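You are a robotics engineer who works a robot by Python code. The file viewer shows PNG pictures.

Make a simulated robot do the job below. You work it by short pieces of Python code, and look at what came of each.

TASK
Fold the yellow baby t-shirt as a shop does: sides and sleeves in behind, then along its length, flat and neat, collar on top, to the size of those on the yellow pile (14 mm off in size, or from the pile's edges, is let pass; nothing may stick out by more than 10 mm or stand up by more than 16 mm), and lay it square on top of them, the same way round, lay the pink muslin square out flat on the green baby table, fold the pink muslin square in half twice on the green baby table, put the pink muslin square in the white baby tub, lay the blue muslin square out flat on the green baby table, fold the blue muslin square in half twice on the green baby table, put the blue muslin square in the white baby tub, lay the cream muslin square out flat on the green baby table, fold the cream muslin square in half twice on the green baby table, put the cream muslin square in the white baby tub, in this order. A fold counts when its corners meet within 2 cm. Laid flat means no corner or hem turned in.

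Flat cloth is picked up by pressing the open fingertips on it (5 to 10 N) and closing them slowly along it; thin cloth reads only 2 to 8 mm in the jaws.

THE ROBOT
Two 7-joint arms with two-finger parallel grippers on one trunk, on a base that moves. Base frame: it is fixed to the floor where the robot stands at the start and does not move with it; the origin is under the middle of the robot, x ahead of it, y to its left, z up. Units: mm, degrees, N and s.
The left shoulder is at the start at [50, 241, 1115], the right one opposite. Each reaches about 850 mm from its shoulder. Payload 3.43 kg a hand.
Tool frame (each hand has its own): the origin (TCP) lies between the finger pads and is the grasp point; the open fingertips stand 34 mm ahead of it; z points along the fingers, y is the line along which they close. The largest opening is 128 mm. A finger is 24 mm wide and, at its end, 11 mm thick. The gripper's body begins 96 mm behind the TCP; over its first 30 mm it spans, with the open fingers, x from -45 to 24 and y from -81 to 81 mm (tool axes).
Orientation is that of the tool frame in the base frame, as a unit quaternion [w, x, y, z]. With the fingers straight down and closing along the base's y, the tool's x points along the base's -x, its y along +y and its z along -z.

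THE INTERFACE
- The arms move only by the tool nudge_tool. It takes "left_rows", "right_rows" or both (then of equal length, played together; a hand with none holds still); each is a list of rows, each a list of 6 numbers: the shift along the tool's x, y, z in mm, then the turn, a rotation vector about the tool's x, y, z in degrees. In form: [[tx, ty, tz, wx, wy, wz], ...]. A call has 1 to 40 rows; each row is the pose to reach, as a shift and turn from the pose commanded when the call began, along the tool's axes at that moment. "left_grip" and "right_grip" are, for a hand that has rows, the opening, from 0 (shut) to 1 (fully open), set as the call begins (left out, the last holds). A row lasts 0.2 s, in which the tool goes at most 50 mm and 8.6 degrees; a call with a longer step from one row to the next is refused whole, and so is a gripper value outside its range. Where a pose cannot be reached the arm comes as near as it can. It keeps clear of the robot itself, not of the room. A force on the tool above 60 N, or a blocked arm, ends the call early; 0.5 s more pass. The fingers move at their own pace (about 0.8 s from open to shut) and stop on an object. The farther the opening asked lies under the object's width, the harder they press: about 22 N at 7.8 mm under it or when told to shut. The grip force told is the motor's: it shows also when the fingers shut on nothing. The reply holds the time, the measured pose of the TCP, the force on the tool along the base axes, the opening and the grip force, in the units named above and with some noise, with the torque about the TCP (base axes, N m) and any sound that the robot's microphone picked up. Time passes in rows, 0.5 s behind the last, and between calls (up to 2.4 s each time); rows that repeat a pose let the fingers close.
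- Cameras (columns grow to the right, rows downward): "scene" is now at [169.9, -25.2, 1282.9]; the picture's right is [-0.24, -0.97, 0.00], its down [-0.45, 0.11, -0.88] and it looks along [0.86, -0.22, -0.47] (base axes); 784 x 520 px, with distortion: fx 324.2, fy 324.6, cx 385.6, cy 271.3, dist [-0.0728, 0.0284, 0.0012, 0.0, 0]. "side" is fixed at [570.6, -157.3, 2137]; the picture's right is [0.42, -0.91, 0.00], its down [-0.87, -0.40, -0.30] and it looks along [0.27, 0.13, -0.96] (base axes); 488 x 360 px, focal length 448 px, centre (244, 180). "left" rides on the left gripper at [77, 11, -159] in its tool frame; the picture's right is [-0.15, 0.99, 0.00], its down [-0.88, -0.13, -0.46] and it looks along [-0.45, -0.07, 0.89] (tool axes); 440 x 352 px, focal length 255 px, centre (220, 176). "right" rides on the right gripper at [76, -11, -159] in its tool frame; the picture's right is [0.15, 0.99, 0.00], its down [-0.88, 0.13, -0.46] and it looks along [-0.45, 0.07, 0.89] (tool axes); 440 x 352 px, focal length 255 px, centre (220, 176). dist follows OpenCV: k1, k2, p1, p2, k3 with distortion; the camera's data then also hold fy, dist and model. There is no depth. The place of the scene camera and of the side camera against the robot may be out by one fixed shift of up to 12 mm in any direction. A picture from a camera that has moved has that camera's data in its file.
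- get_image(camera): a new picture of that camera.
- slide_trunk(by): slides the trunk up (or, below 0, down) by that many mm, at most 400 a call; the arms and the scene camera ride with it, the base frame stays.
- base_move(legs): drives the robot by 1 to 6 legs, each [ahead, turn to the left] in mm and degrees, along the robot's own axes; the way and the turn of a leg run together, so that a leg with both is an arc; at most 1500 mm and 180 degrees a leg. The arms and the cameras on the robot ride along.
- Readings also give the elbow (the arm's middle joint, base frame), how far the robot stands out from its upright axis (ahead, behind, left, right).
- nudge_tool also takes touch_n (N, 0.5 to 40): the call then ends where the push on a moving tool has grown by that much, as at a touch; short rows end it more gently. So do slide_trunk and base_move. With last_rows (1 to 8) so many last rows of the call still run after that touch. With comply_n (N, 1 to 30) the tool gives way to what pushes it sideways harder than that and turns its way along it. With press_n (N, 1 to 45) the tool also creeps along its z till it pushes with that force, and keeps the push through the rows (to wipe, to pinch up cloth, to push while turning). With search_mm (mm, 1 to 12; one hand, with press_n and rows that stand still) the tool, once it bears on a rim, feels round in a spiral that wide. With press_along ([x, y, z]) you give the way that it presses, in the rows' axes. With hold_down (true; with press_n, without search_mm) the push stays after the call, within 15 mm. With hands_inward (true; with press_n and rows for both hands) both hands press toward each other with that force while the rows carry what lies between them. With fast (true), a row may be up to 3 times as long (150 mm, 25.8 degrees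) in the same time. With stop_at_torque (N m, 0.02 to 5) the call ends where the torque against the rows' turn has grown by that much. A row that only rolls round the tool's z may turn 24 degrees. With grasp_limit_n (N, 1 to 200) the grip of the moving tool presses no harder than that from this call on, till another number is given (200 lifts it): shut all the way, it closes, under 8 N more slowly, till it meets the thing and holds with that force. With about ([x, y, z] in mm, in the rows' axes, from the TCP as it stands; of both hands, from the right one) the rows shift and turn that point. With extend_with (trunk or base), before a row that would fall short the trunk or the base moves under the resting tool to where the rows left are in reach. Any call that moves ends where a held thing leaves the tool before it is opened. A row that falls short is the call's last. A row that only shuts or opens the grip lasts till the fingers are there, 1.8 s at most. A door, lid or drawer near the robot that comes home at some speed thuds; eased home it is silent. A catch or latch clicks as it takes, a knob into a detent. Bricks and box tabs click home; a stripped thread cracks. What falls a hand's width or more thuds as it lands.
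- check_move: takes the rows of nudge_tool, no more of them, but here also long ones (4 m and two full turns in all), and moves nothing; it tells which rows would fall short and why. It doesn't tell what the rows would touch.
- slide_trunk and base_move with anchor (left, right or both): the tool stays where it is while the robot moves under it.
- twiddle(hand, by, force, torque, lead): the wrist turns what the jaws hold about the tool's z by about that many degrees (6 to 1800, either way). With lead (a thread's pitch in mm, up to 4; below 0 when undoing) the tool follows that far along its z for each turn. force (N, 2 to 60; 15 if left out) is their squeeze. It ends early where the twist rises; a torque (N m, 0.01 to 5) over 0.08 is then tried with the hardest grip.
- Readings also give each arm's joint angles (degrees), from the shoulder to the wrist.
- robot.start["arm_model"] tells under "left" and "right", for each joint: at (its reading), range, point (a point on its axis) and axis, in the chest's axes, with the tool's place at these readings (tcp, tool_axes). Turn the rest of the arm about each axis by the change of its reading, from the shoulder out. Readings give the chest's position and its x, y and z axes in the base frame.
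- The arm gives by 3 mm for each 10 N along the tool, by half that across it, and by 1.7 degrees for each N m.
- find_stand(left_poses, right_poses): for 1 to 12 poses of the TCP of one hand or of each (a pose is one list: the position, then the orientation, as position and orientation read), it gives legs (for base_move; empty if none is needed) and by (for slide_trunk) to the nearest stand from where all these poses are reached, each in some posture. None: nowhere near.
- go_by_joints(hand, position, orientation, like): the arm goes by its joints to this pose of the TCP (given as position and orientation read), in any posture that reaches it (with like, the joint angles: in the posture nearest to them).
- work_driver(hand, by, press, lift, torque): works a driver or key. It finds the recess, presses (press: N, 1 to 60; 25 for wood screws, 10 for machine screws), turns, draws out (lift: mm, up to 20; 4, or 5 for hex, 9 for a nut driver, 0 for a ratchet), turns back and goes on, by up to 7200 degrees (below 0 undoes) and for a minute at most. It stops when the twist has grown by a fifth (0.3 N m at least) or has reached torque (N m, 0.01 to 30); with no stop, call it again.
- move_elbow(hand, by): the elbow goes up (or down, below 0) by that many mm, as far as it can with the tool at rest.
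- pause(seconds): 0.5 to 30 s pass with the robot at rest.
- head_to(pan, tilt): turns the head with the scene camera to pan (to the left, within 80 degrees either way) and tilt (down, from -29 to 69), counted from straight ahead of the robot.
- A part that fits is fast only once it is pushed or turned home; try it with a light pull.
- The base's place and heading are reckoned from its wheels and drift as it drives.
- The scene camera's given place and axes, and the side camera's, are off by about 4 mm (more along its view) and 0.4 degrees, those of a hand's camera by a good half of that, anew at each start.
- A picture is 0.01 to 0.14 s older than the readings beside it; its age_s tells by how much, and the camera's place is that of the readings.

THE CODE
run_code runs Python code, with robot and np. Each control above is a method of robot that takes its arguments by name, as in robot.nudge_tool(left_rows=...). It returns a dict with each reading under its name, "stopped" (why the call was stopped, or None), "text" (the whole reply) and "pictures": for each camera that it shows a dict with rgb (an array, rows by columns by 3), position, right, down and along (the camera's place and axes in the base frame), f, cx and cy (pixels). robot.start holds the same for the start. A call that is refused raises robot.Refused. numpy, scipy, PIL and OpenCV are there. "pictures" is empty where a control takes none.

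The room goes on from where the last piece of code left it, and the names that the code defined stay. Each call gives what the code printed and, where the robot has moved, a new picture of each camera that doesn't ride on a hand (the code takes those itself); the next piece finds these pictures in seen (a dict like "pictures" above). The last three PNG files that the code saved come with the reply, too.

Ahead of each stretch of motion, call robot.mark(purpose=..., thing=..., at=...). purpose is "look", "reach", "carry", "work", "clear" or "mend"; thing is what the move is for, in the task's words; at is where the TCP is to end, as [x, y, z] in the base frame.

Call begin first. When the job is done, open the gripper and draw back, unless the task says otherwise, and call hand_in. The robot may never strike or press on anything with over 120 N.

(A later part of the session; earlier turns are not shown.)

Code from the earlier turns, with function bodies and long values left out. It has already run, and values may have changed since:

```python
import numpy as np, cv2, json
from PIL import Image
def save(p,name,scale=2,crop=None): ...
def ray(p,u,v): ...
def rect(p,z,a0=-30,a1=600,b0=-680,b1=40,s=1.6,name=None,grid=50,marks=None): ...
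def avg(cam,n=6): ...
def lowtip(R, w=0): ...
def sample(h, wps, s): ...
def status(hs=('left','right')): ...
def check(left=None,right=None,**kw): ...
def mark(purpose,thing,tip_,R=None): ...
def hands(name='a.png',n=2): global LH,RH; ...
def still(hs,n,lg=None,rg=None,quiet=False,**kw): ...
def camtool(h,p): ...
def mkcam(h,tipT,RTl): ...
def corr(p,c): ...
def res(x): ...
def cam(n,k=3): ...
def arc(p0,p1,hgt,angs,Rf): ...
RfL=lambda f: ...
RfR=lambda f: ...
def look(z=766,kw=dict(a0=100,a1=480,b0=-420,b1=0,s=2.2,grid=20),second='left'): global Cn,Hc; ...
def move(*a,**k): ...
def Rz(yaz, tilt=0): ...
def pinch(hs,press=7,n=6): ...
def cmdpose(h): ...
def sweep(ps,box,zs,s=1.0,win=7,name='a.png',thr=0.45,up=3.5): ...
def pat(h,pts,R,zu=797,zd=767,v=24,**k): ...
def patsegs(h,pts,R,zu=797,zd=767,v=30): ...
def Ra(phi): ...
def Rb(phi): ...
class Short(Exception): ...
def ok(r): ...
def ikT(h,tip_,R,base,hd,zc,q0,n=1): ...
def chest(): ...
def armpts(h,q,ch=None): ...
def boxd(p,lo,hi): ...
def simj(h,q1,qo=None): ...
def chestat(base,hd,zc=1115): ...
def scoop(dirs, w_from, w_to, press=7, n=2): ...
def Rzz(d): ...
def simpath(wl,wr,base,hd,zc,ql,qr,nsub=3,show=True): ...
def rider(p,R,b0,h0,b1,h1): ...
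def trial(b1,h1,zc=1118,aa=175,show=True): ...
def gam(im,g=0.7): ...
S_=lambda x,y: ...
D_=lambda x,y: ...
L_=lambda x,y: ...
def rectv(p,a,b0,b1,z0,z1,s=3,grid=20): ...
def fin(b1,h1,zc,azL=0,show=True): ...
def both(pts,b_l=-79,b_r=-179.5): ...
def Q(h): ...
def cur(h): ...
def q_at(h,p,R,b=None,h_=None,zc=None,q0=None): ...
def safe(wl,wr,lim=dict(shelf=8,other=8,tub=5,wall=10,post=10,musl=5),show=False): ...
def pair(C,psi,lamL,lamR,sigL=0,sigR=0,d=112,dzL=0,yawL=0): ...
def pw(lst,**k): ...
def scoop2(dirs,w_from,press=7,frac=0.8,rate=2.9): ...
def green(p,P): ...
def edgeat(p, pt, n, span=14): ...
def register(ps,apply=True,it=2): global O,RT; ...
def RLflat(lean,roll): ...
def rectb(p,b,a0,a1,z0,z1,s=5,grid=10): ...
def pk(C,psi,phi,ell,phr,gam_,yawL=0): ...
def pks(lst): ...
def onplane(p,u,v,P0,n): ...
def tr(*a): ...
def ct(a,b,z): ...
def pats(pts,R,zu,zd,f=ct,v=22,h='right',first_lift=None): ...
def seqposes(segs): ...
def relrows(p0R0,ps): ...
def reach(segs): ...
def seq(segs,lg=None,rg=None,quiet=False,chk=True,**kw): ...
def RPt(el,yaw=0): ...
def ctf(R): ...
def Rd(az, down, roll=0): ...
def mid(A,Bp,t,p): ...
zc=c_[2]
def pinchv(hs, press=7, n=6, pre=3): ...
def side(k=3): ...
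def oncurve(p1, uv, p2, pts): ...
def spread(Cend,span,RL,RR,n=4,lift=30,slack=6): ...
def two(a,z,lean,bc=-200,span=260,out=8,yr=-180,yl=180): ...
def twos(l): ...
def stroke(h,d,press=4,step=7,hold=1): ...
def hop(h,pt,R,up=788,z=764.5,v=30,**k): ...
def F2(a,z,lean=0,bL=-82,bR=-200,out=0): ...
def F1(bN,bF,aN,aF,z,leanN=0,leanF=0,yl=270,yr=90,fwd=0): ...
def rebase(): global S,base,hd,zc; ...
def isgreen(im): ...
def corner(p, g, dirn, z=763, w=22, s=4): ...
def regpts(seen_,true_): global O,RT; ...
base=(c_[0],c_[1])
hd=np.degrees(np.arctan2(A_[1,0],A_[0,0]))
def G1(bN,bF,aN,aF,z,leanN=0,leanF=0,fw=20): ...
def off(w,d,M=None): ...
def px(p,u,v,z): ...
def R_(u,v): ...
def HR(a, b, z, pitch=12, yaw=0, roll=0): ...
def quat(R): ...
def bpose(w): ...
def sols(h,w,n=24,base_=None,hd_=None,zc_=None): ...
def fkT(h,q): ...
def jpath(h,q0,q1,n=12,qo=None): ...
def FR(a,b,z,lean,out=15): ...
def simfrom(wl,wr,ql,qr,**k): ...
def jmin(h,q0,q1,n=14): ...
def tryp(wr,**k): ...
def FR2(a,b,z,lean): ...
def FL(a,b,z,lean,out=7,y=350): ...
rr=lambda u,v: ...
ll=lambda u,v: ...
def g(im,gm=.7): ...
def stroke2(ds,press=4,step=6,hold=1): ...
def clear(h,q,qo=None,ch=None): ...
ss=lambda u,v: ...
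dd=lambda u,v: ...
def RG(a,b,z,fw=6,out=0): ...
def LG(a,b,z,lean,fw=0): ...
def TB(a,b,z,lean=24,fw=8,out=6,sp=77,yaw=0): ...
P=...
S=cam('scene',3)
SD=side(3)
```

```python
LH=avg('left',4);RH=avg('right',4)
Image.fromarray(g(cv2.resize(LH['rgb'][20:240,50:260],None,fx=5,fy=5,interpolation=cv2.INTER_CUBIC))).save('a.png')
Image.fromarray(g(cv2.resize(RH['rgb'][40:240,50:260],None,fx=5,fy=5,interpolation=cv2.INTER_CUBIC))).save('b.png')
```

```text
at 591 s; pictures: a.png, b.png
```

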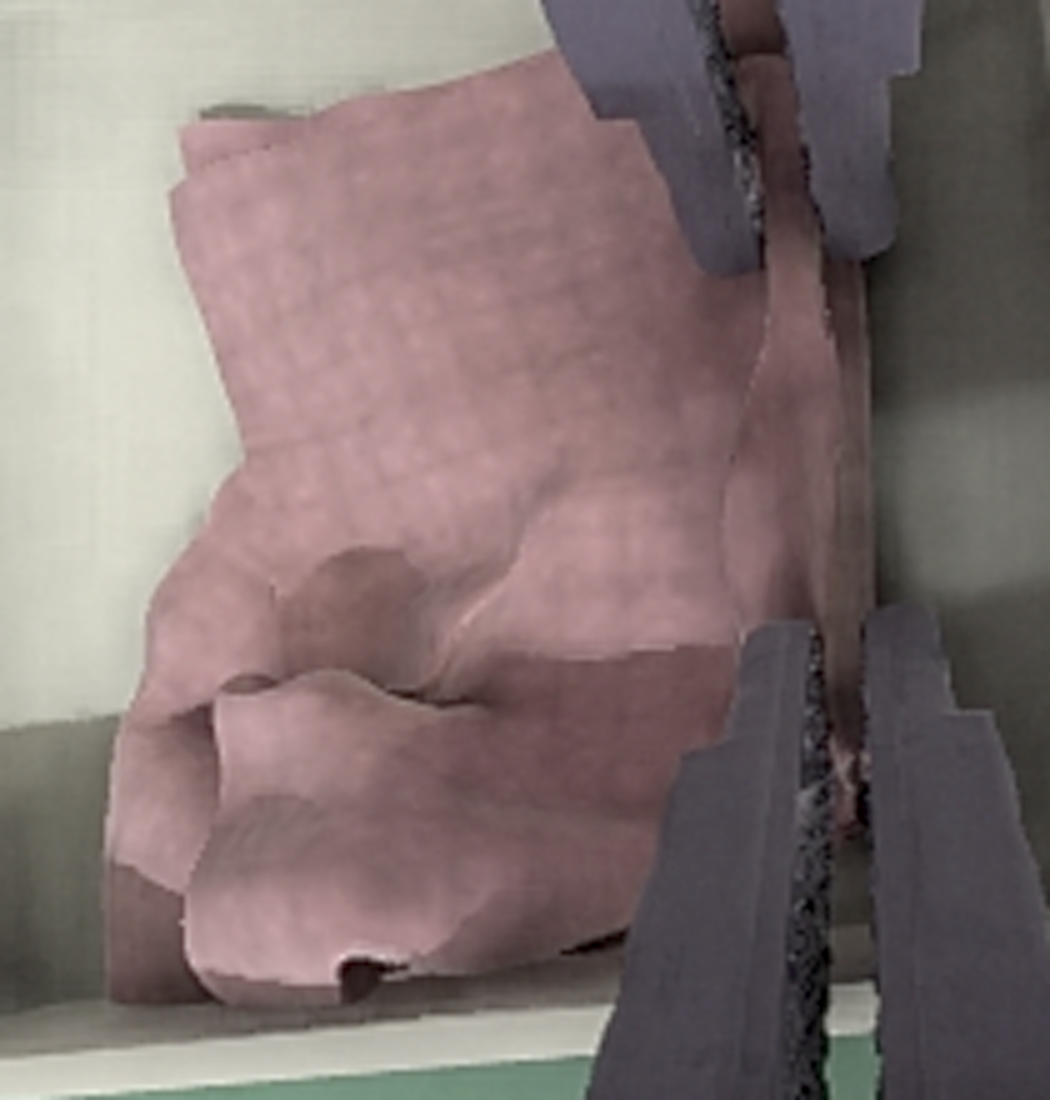

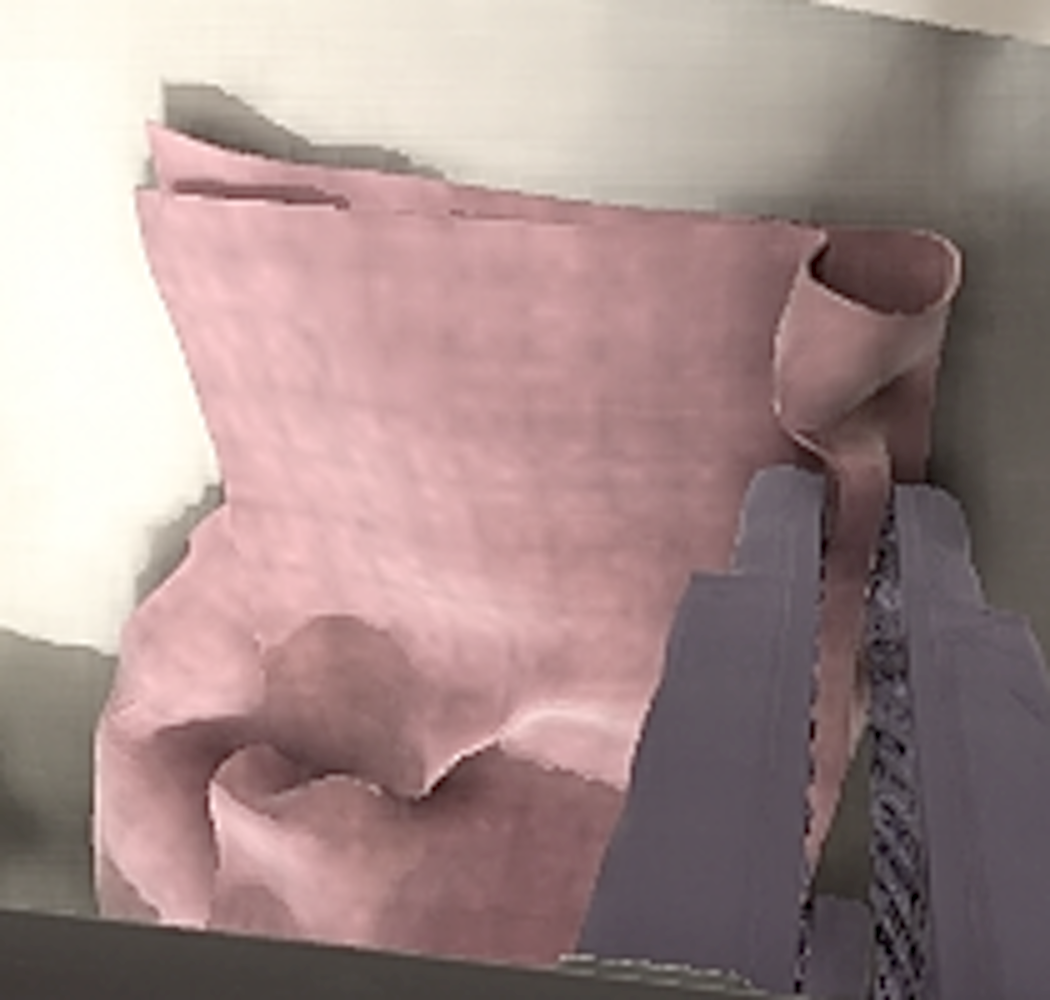

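```python
P=[TB(103,-536,779,25,5),TB(101,-548,778,24,2)]
seq([dict(left=[p[0] for p in P],right=[p[1] for p in P],v=10,w=4)],quiet=True)
P=[TB(100,-548,779,24,2),TB(94,-548,790,24,0),TB(96,-548,830,24,0),TB(110,-545,880,26,4,sp=110)]
safe([p[0] for p in P],[p[1] for p in P]); mark('clear','pink muslin square',P[-1][1][0],P[-1][1][1])
seq([dict(left=[P[0][0]],right=[P[0][1]],hold=1),dict(left=[p[0] for p in P[1:]],right=[p[1] for p in P[1:]],v=16,w=4)],lg=24,rg=26)
hands('a.png',3); S=cam('scene',3); SD=side(3); Image.fromarray(g(rect(RH,770,50,300,-620,-390,4,grid=20))).save('b.png')
```

```text
{'shelf': 163.0, 'musl': 221.0, 'tub': 4.0, 'table': 11.0, 'wall': 352.0, 'post': 341.0, 'pile': 186.0, 'other': 35.0}
0 0.0 e 0.0 0.0 [  67   -1  -96   80 -118   57   11] [ 61  54 -82 100  75 -73 -60] [181, 233, 10, 11, 386, 363, 186, 37]
0 1.0 e 0.0 0.0 [  67   -1  -97   80 -119   57   11] [ 62  54 -82 100  75 -73 -60] [181, 233, 10, 11, 386, 363, 187, 35]
1 1.0 e 0.0 0.0 [  68   -1  -96   81 -115   58   11] [ 65  55 -84 101  78 -75 -59] [178, 230, 4, 23, 383, 360, 192, 35]
2 1.0 e 0.0 0.0 [  73    0  -95   84 -111   60   12] [ 72  56 -87 103  83 -78 -58] [171, 224, 6, 63, 372, 353, 207, 35]
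3 1.0 e 0.0 0.0 [  80    9  -95   98 -112   61   18] [ 79  58 -87 107  85 -79 -56] [163, 221, 48, 111, 352, 341, 212, 74]
{'shelf': 163.0, 'musl': 221.0, 'tub': 4.0, 'table': 11.0, 'wall': 352.0, 'post': 341.0, 'pile': 186.0, 'other': 35.0}
Traceback (most recent call last):
  File "code276", line 4, in <module>
    safe([p[0] for p in P],[p[1] for p in P]); mark('clear','pink muslin square',P[-1][1][0],P[-1][1][1])
    ~~~~^^^^^^^^^^^^^^^^^^^^^^^^^^^^^^^^^^^^^
  File "code88", line 11, in safe
    if bad: print('\n'.join(txt)); raise Short('clearance '+str(bad))
                                   ^^^^^^^^^^^^^^^^^^^^^^^^^^^^^^^^^^
Short: clearance ['tub']
at 592 s; pictures: scene, side
```

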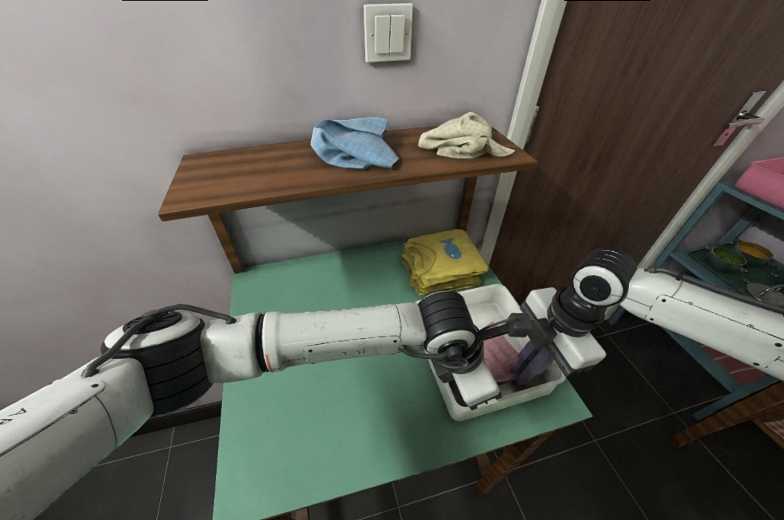

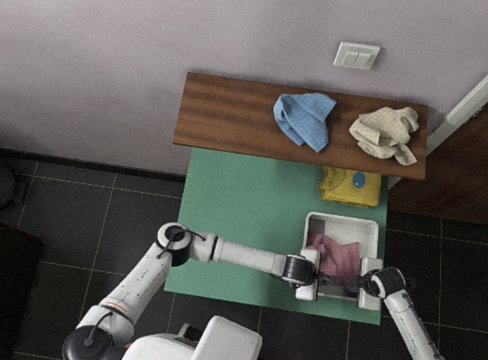

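```python
hands('a.png',3); SD=side(3); rect(SD,770,30,330,-640,-340,3,'b.png',grid=20); status()
```

```text
left tip [ 100.6 -470.6  778.5] z [0.03, -0.41, -0.91] w 7.0 gf 12.0 F [-0.7 -0.6  1.7] q [60.0, -0.0, -88.0, 80.0, -124.0, 63.0, 6.0] el [ 105.  -61. 1052.]
right tip [ 100.5 -547.9  778.2] z [0.04, 0.11, -0.99] w 8.8 gf 22.0 F [-1.8  0.9  0.4] q [53.0, 53.0, -70.0, 100.0, 71.0, -78.0, -62.0] el [-177. -707. 1090.]
at 592 s; pictures: a.png, b.png
```

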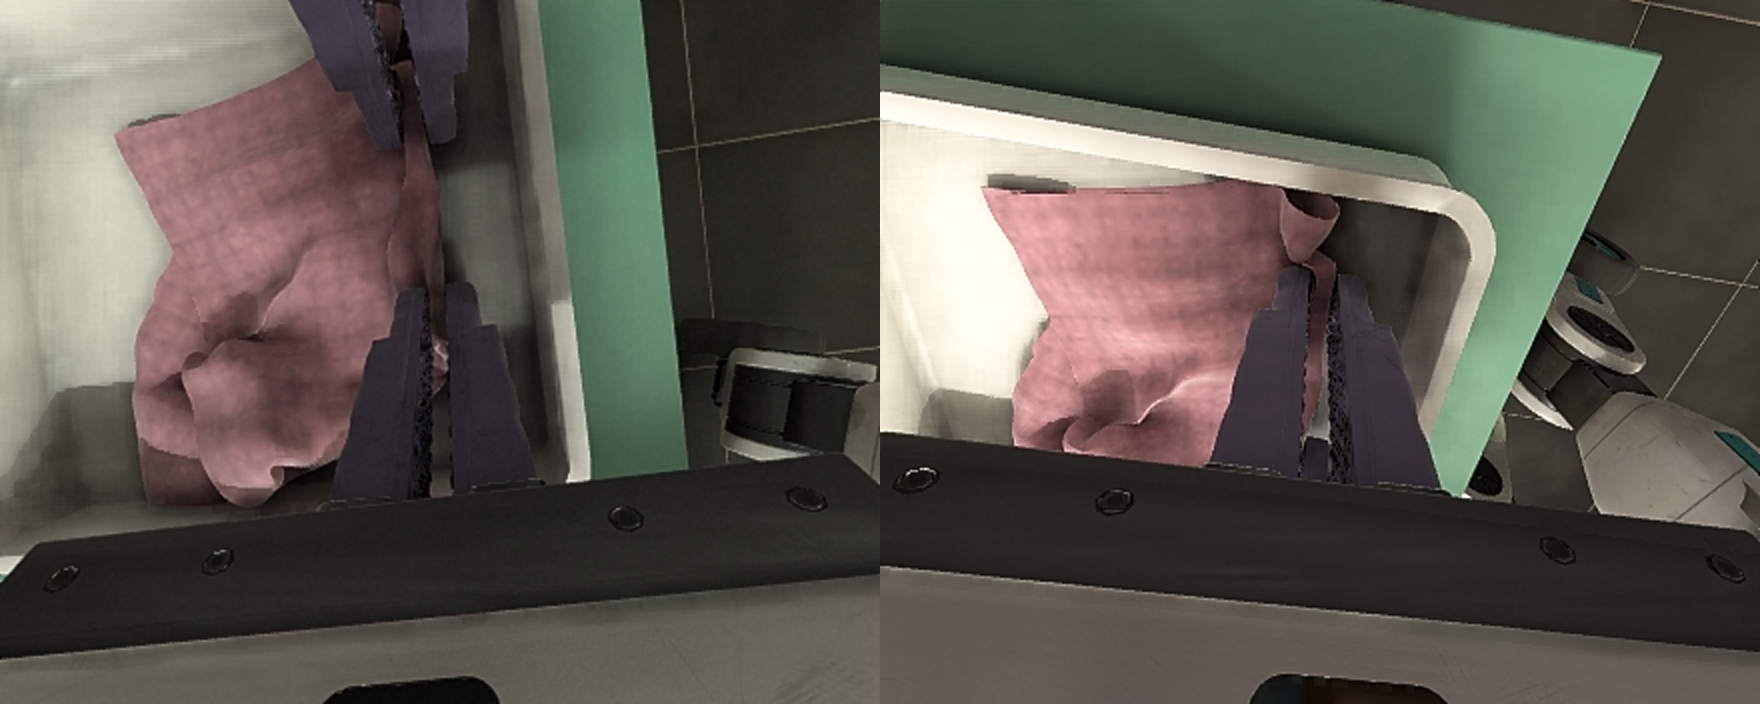

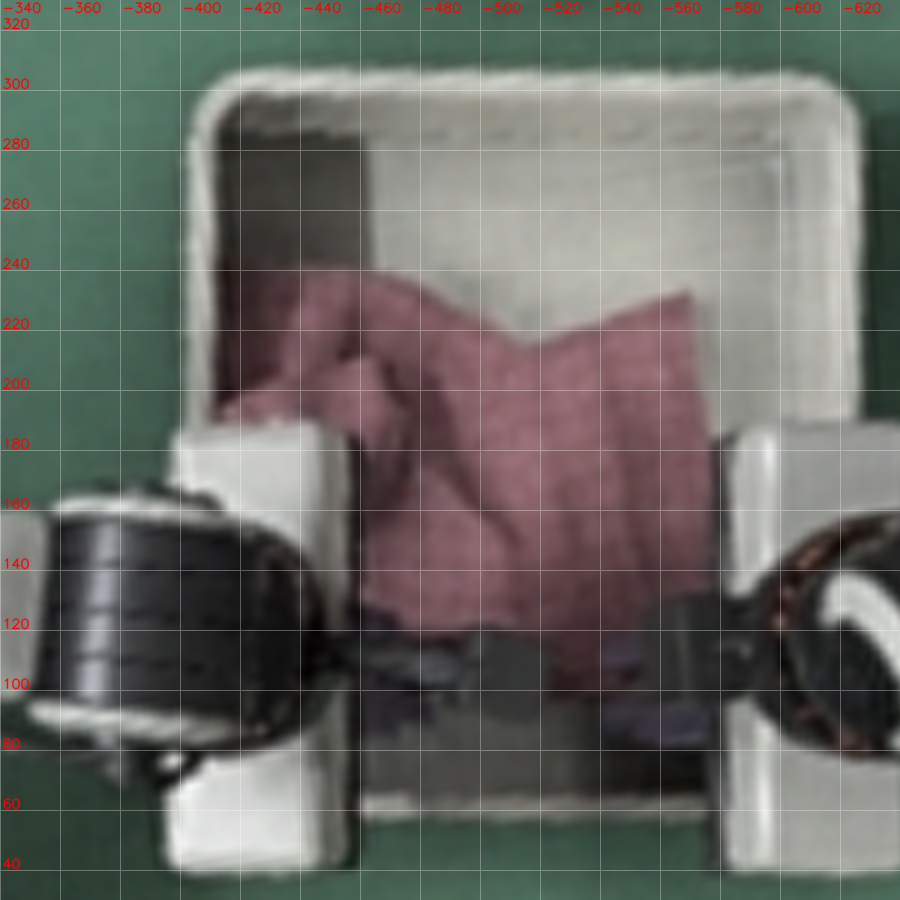

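```python
def TB(a,b,z,lean=24,fw=8,out=6,sp=77,yaw=0,dz=0):
    M=Rzz(yaw); l=LG(a,b+sp,z+dz,lean,fw); r=RG(a,b,z,fw,out); c=np.array([a,b+sp/2,z])
    return [(c+M@(w[0]-c),M@w[1]) for w in (l,r)]
P=[TB(125,-544,825,28,6,dz=-3),TB(185,-538,905,36,10,dz=-8),TB(250,-534,975,42,15,dz=-11),TB(303,-534,975,42,20,dz=-11)]
P2=[TB(300,-534,948,42,20,dz=-11),TB(255,-534,928,42,20,dz=-11)]
safe([p[0] for p in P+P2],[p[1] for p in P+P2],show=True); mark('mend','pink muslin square',P[-1][1][0],P[-1][1][1])
seq([dict(left=[p[0] for p in P],right=[p[1] for p in P],v=22,w=5)])
hands('a.png',2); S=cam('scene',3); SD=side(3); save(S,'s.png',6,(380,190,560,370)); rect(SD,830,150,400,-640,-340,3,'b.png',grid=20);
```

```text
0 0.0 e 0.0 0.0 [  67   -1  -96   80 -118   57   11] [ 61  54 -82 100  75 -73 -60] [181, 233, 10, 11, 386, 363, 186, 37]
0 1.0 e 0.0 0.0 [  72    4  -96   87 -120   56   14] [ 68  55 -83 103  77 -74 -58] [167, 219, 35, 52, 369, 348, 191, 49]
1 1.0 e 0.0 0.0 [  77   12  -92   91 -117   51    7] [ 82  50 -86  97  85 -77 -59] [121, 159, 72, 125, 319, 337, 146, 55]
2 1.0 e 0.0 0.0 [  81   17  -87   88 -110   47   -5] [ 91  43 -86  86  89 -78 -62] [55, 91, 130, 189, 260, 326, 146, 56]
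3 1.0 e 0.0 0.0 [  81   16  -87   80 -109   44  -14] [ 88  37 -82  77  84 -75 -66] [11, 47, 123, 188, 216, 311, 128, 56]
4 1.0 e 0.0 0.0 [  78   15  -88   79 -112   42  -14] [ 84  38 -81  78  81 -73 -66] [20, 58, 96, 161, 219, 308, 106, 56]
5 1.0 e 0.0 0.0 [  75   17  -88   88 -123   44   -2] [ 80  45 -81  91  79 -72 -60] [67, 108, 83, 141, 264, 325, 104, 56]
{'shelf': 11.0, 'musl': 47.0, 'tub': 10.0, 'table': 11.0, 'wall': 216.0, 'post': 308.0, 'pile': 102.0, 'other': 37.0}
t 595.8 rows 16
left tip [ 302.5 -457.   965.3] z [0.25, -0.67, -0.7] w 7.0 gf 11.8 F [-0.7 -3.1  1.6] q [74.0, 15.0, -76.0, 80.0, -115.0, 51.0, -18.0] el [ 151.   12. 1124.]
right tip [ 303.  -533.1  975.5] z [0.34, 0.11, -0.93] w 8.6 gf 22.2 F [-0.7  3.  -1. ] q [76.0, 34.0, -62.0, 77.0, 72.0, -85.0, -68.0] el [ -64. -658. 1150.]
at 597 s; pictures: scene, side, a.png, s.png, b.png
```

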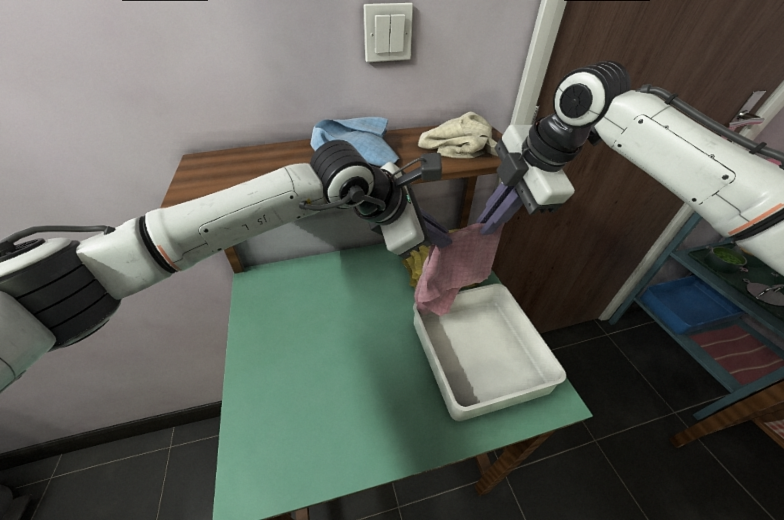

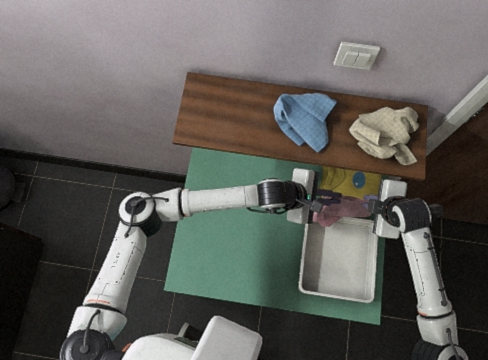

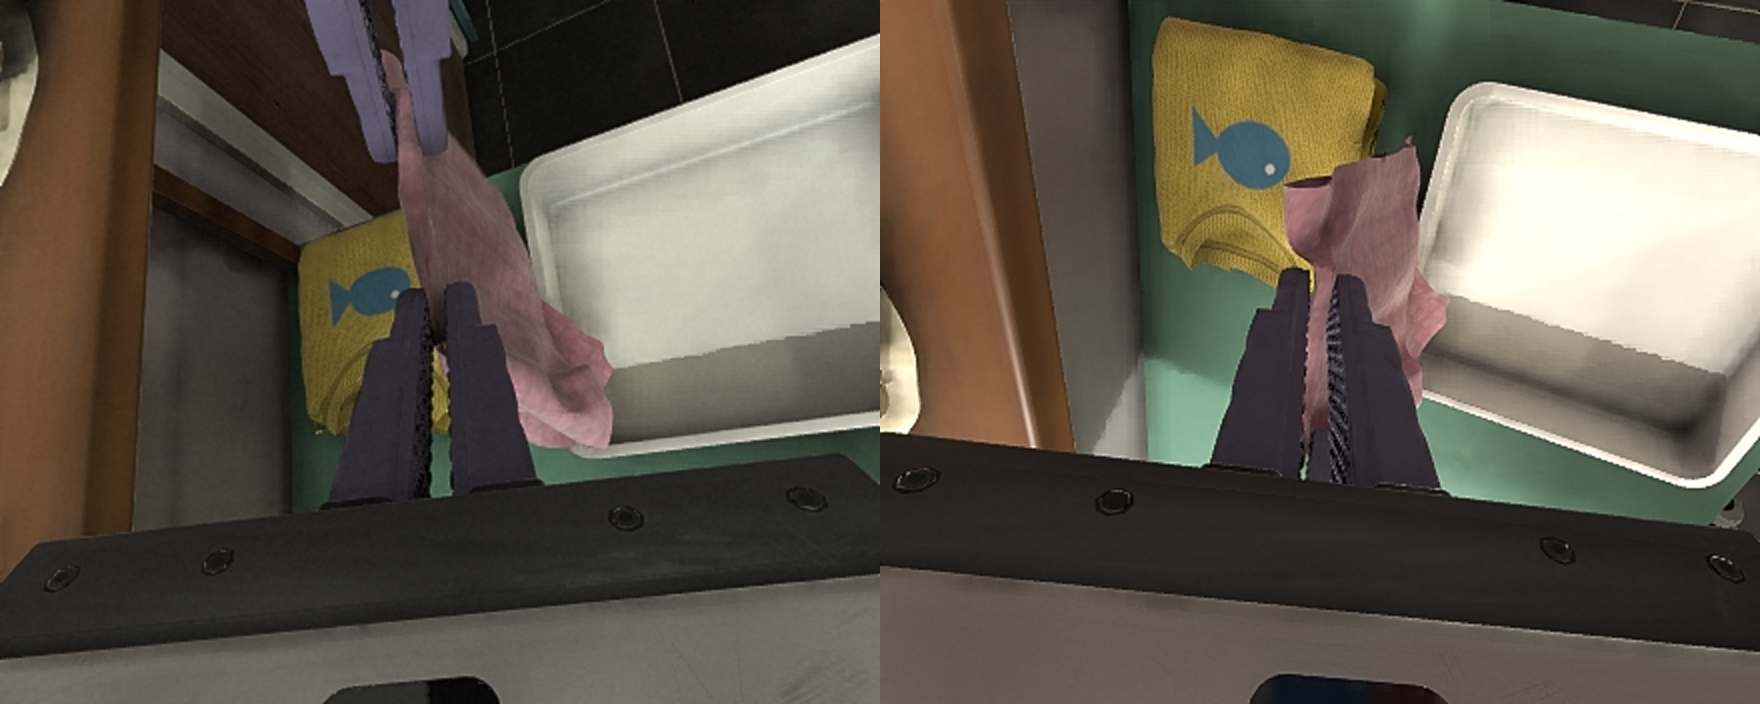

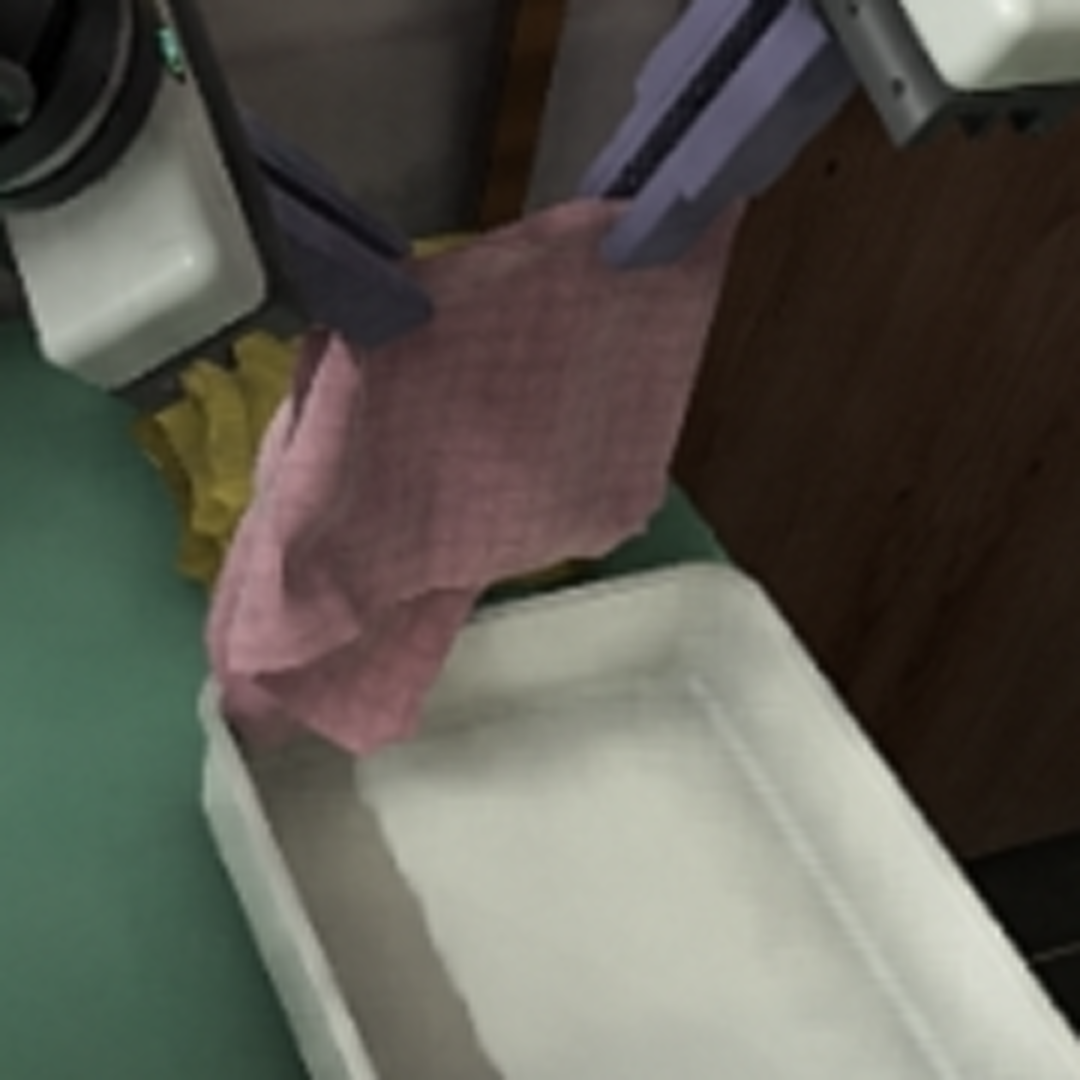

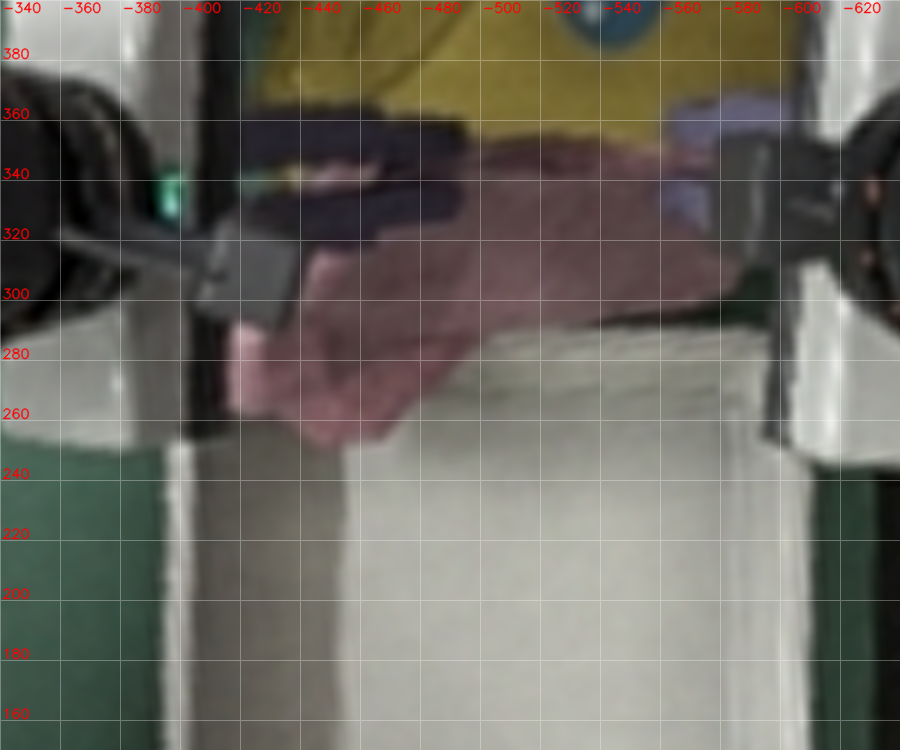

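```python
LH=avg('left',4);RH=avg('right',4)
ss=lambda u,v:(380+u/6,190+v/6)
print('low tip',tr(ray(S,*ss(365,755)),ray(LH,611/2,372/2)),tr(ray(S,*ss(365,755)),ray(RH,(1450-880)/2,298/2)))
print('low tip2',tr(ray(S,*ss(415,738)),ray(LH,604/2,345/2)),tr(ray(S,*ss(415,738)),ray(RH,(1450-880)/2,298/2)))
print('left wing',tr(ray(S,*ss(240,672)),ray(LH,608/2,447/2)))
print('right corner',tr(ray(S,*ss(648,528)),ray(RH,(1410-880)/2,138/2)))
Image.fromarray(g(cv2.resize(LH['rgb'][20:240,170:330],None,fx=5,fy=5,interpolation=cv2.INTER_CUBIC))).save('a.png')
Image.fromarray(g(cv2.resize(RH['rgb'][50:240,180:310],None,fx=6,fy=6,interpolation=cv2.INTER_CUBIC))).save('b.png')
```

```text
low tip (array([ 259.4, -449.8,  796.1]), array([2.4, 2.4])) (array([ 264. , -460.9,  780.7]), array([5.4, 5.4]))
low tip2 (array([ 260.2, -468.5,  798. ]), array([2.6, 2.6])) (array([ 259.8, -471.7,  797.1]), array([0.5, 0.5]))
left wing (array([ 262.5, -399.7,  854.1]), array([2.6, 2.6]))
right corner (array([ 308.2, -578.4,  827.6]), array([2., 2.]))
at 597 s; pictures: a.png, b.png
```

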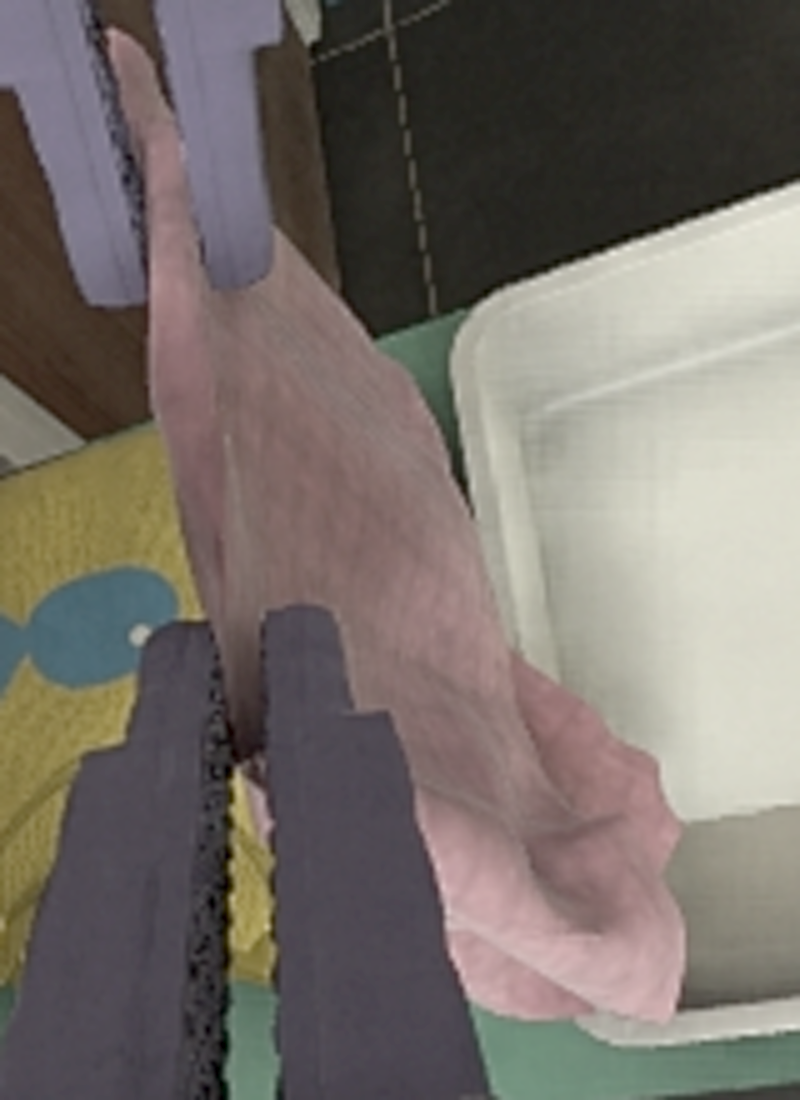

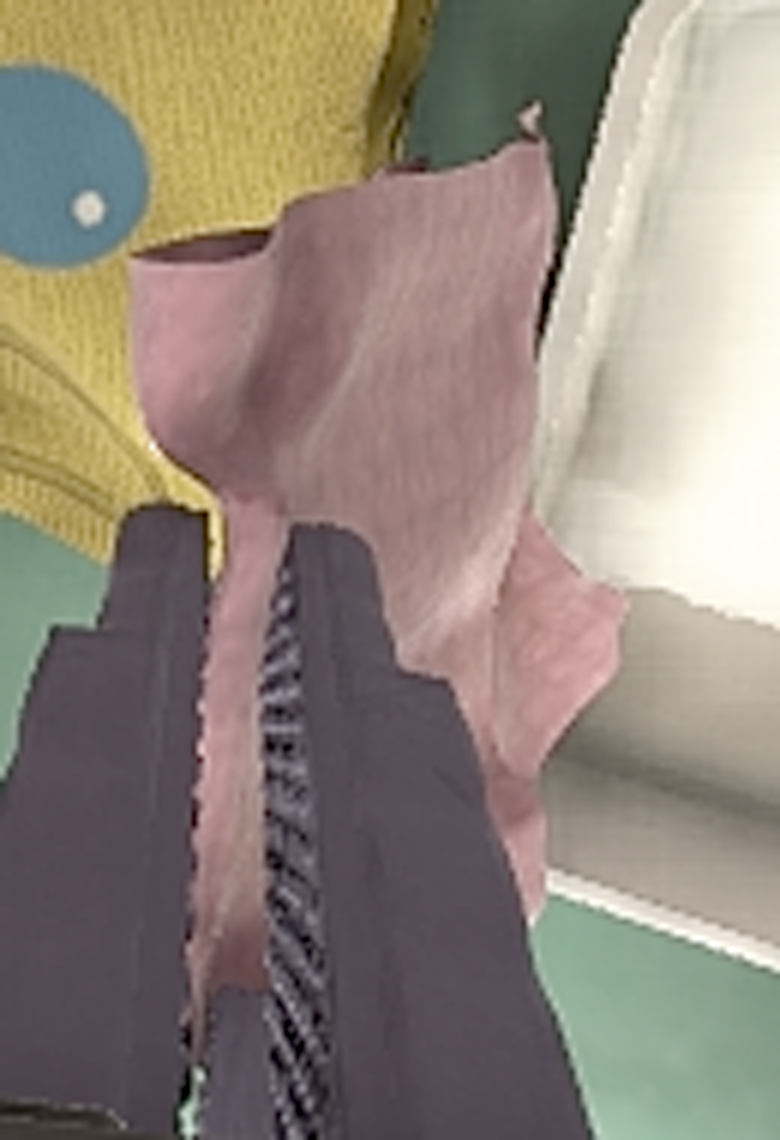

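```python
def ROT(Lt,th,leanL,fw=6,sp=77):
    Lt=np.array(Lt,float); t=np.radians(th)
    return LG(*Lt,leanL,fw),RG(*(Lt+[0,-sp*np.cos(t),-sp*np.sin(t)]),fw,6+th)
P=[ROT((260,-457,985),-3,36,14),ROT((205,-458,1005),15,22,8),ROT((185,-460,1012),42,10,8)]
safe([p[0] for p in P],[p[1] for p in P],show=True); print(reach([dict(left=[p[0] for p in P],right=[p[1] for p in P])]))
out=[RG(185,-560,950,4,62),RG(185,-600,925,0,80)]
simpath([P[-1][0]]*3,[P[-1][1]]+out,base,hd,zc,Q('left'),Q('right'))
print(reach([dict(left=[p[0] for p in P]+[P[-1][0]]*2,right=[p[1] for p in P]+out)]))
```

```text
0 0.0 e 0.0 0.0 [  81   16  -86   80 -109   45  -14] [ 86  37 -79  77  82 -76 -67] [11, 47, 124, 189, 216, 311, 130, 55]
0 1.0 e 0.0 0.0 [  88   13  -89   83 -102   54   -6] [ 95  39 -89  83  89 -80 -61] [49, 81, 149, 211, 251, 337, 161, 55]
1 1.0 e 0.0 0.0 [ 98   2 -92  77 -89  68  -1] [ 88  49 -82  82 105 -83 -73] [100, 129, 162, 216, 299, 382, 189, 56]
2 1.0 e 0.0 0.0 [103  -9 -95  64 -83  79  -2] [ 64  49 -58  70 118 -87 -92] [109, 146, 143, 187, 313, 424, 180, 58]
{'shelf': 11.0, 'musl': 47.0, 'tub': 124.0, 'table': 187.0, 'wall': 216.0, 'post': 311.0, 'pile': 130.0, 'other': 55.0}
(10, 'every row is in reach')
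0 0.0 e 0.0 0.0 [103  -9 -95  64 -83  79  -2] [ 64  49 -58  70 118 -87 -92] [109, 146, 143, 187, 313, 424, 180, 58]
0 1.0 e 0.0 0.0 [103  -9 -95  64 -83  79  -2] [  65   38  -55   36  123 -105 -109] [105, 144, 117, 176, 306, 424, 171, 98]
1 0.33 e 0.0 5.4 [103  -9 -95  64 -83  79  -2] [  72   28  -66    8  130 -115 -122] [114, 152, 107, 168, 309, 424, 168, 111]
1 0.67 e 0.0 23.8 [103  -9 -95  64 -83  79  -2] [  69   30  -66    8  134 -115 -122] [133, 152, 100, 163, 321, 424, 170, 119]
1 1.0 e 0.0 42.4 [103  -9 -95  64 -83  79  -2] [  66   31  -67    8  140 -115 -121] [136, 152, 95, 158, 321, 424, 173, 125]
{'shelf': 105.0, 'musl': 143.0, 'tub': 95.0, 'table': 158.0, 'wall': 306.0, 'post': 424.0, 'pile': 168.0, 'other': 58.0}
(15, 'right hand would fall short: row 12, 13, 14, 15 (row 12: joint 6 at its end (1 is at the shoulder); short by 4.0 mm and 1.0 degrees; no clear posture reaches the last pose from here; it does with the base 100.0 mm ahead and 0.0 to the left and the trunk moved by -150.0; it does with the tool turned by [-19.0, -10.0, -21.0] degrees about the base axes; with extend_with the robot looks for a place from which the rows are in reach)')
at 597 s; pictures: scene, side
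```

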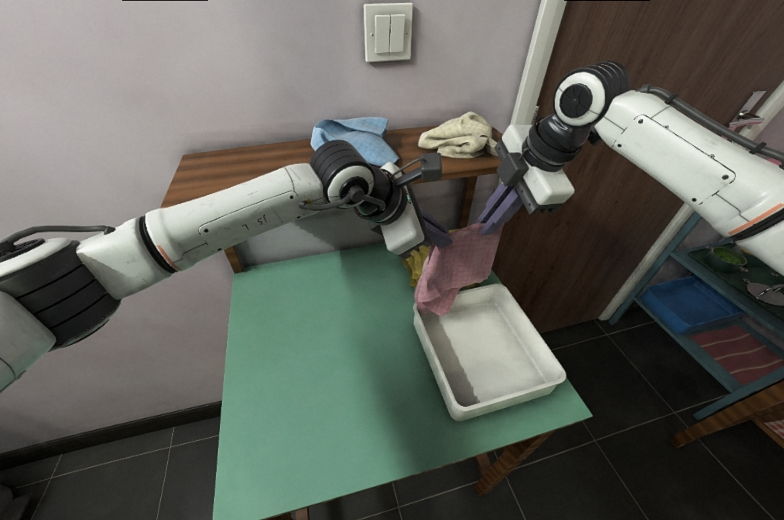

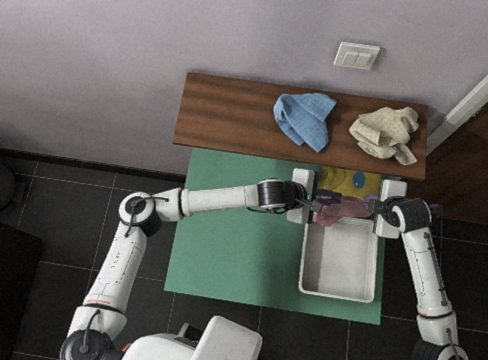

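```python
def YW(w,c,yaw):
    M=Rzz(yaw); c=np.array(c,float); return (c+M@(w[0]-c),M@w[1])
def ROT(Lt,th,leanL,fw=6,sp=77,yaw=0):
    Lt=np.array(Lt,float); t=np.radians(th)
    return YW(LG(*Lt,leanL,fw),Lt,yaw),YW(RG(*(Lt+[0,-sp*np.cos(t),-sp*np.sin(t)]),fw,6+th),Lt,yaw)
Lt=(175,-315,1015); yw=-25
P=[ROT((262,-440,992),-3,36,14,yaw=-4),ROT((205,-375,1015),15,22,8,yaw=-15),ROT(Lt,42,10,4,yaw=yw)]
out=[YW(RG(175,-415,953,2,62),Lt,yw),YW(RG(175,-455,925,0,84),Lt,yw),YW(RG(175,-385,905,0,86),Lt,yw)]
safe([p[0] for p in P]+[P[-1][0]]*3,[p[1] for p in P]+out,show=True)
print(reach([dict(left=[p[0] for p in P]+[P[-1][0]]*3,right=[p[1] for p in P]+out)]))
```

```text
0 0.0 e 0.0 0.0 [  81   16  -86   80 -109   45  -14] [ 86  37 -79  77  82 -76 -67] [11, 47, 124, 189, 216, 311, 130, 55]
0 1.0 e 0.0 0.0 [ 87  16 -87  84 -98  54 -14] [ 97  38 -91  85  89 -81 -54] [44, 73, 155, 218, 243, 329, 167, 55]
1 1.0 e 0.0 0.0 [ 98  19 -90  90 -83  69 -20] [ 89  48 -82 102  97 -76 -38] [98, 112, 167, 226, 281, 363, 211, 56]
2 1.0 e 0.0 0.0 [106  19 -96  94 -74  77 -27] [ 51  55 -55 117  92 -56 -33] [123, 137, 129, 191, 305, 387, 217, 58]
3 1.0 e 0.0 0.0 [106  19 -96  94 -74  77 -27] [ 18  52 -22 112 104 -62 -57] [123, 137, 115, 180, 305, 387, 220, 98]
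4 1.0 e 0.0 0.0 [106  19 -96  94 -74  77 -27] [  3  33  -1  93 116 -78 -84] [123, 137, 18, 81, 305, 387, 220, 149]
5 1.0 e 0.0 0.0 [106  19 -96  94 -74  77 -27] [  5  26  -8  91 111 -73 -86] [123, 137, 0, 54, 305, 387, 190, 114]
{'shelf': 11.0, 'musl': 47.0, 'tub': 0.0, 'table': 54.0, 'wall': 216.0, 'post': 311.0, 'pile': 130.0, 'other': 54.0}
0 0.0 e 0.0 0.0 [  81   16  -86   80 -109   45  -14] [ 86  37 -79  77  82 -76 -67] [11, 47, 124, 189, 216, 311, 130, 55]
0 1.0 e 0.0 0.0 [ 87  16 -87  84 -98  54 -14] [ 97  38 -91  85  89 -81 -54] [44, 73, 155, 218, 243, 329, 167, 55]
1 1.0 e 0.0 0.0 [ 98  19 -90  90 -83  69 -20] [ 89  48 -82 102  97 -76 -38] [98, 112, 167, 226, 281, 363, 211, 56]
2 1.0 e 0.0 0.0 [106  19 -96  94 -74  77 -27] [ 51  55 -55 117  92 -56 -33] [123, 137, 129, 191, 305, 387, 217, 58]
3 1.0 e 0.0 0.0 [106  19 -96  94 -74  77 -27] [ 18  52 -22 112 104 -62 -57] [123, 137, 115, 180, 305, 387, 220, 98]
4 1.0 e 0.0 0.0 [106  19 -96  94 -74  77 -27] [  3  33  -1  93 116 -78 -84] [123, 137, 18, 81, 305, 387, 220, 149]
5 1.0 e 0.0 0.0 [106  19 -96  94 -74  77 -27] [  5  26  -8  91 111 -73 -86] [123, 137, 0, 54, 305, 387, 190, 114]
{'shelf': 11.0, 'musl': 47.0, 'tub': 0.0, 'table': 54.0, 'wall': 216.0, 'post': 311.0, 'pile': 130.0, 'other': 54.0}
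Traceback (most recent call last):
  File "code281", line 9, in <module>
    safe([p[0] for p in P]+[P[-1][0]]*3,[p[1] for p in P]+out,show=True)
    ~~~~^^^^^^^^^^^^^^^^^^^^^^^^^^^^^^^^^^^^^^^^^^^^^^^^^^^^^^^^^^^^^^^^
  File "code88", line 11, in safe
    if bad: print('\n'.join(txt)); raise Short('clearance '+str(bad))
                                   ^^^^^^^^^^^^^^^^^^^^^^^^^^^^^^^^^^
Short: clearance ['tub']
at 597 s; pictures: none, as the robot has not moved
```

```python
Lt=(175,-315,1062); yw=-25
P=[ROT((258,-440,1000),-3,36,14,yaw=-4),ROT((205,-375,1045),15,22,8,yaw=-15),ROT(Lt,42,10,4,yaw=yw)]
out=[YW(RG(175,-415,1000,2,62),Lt,yw),YW(RG(175,-455,972,0,84),Lt,yw),YW(RG(175,-385,952,0,86),Lt,yw)]
safe([p[0] for p in P]+[P[-1][0]]*3,[p[1] for p in P]+out)
print(reach([dict(left=[p[0] for p in P]+[P[-1][0]]*3,right=[p[1] for p in P]+out)]))
mark('mend','pink muslin square',P[-1][1][0],P[-1][1][1])
seq([dict(left=[p[0] for p in P],right=[p[1] for p in P],v=20,w=5)],lg=0)
hands('a.png',3); S=cam('scene',3); save(S,'s.png',4,(330,150,600,420))
```

```text
{'shelf': 11.0, 'musl': 47.0, 'tub': 38.0, 'table': 101.0, 'wall': 216.0, 'post': 311.0, 'pile': 130.0, 'other': 54.0}
(18, 'every row is in reach')
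t 600.3 rows 16
left tip [ 175.5 -314.  1060.3] z [-0.02, -0.19, -0.98] w 7.2 gf 12.6 F [-2.1 -1.5 -0.8] q [94.0, 17.0, -73.0, 91.0, -85.0, 97.0, -25.0] el [ 161.   22. 1231.]
right tip [ 151.  -366.3 1011.4] z [0.36, 0.65, -0.67] w 8.6 gf 21.9 F [1.4 0.9 2.8] q [52.0, 53.0, -46.0, 119.0, 93.0, -65.0, -28.0] el [-176. -708. 1094.]
at 601 s; pictures: scene, side, a.png, s.png
```

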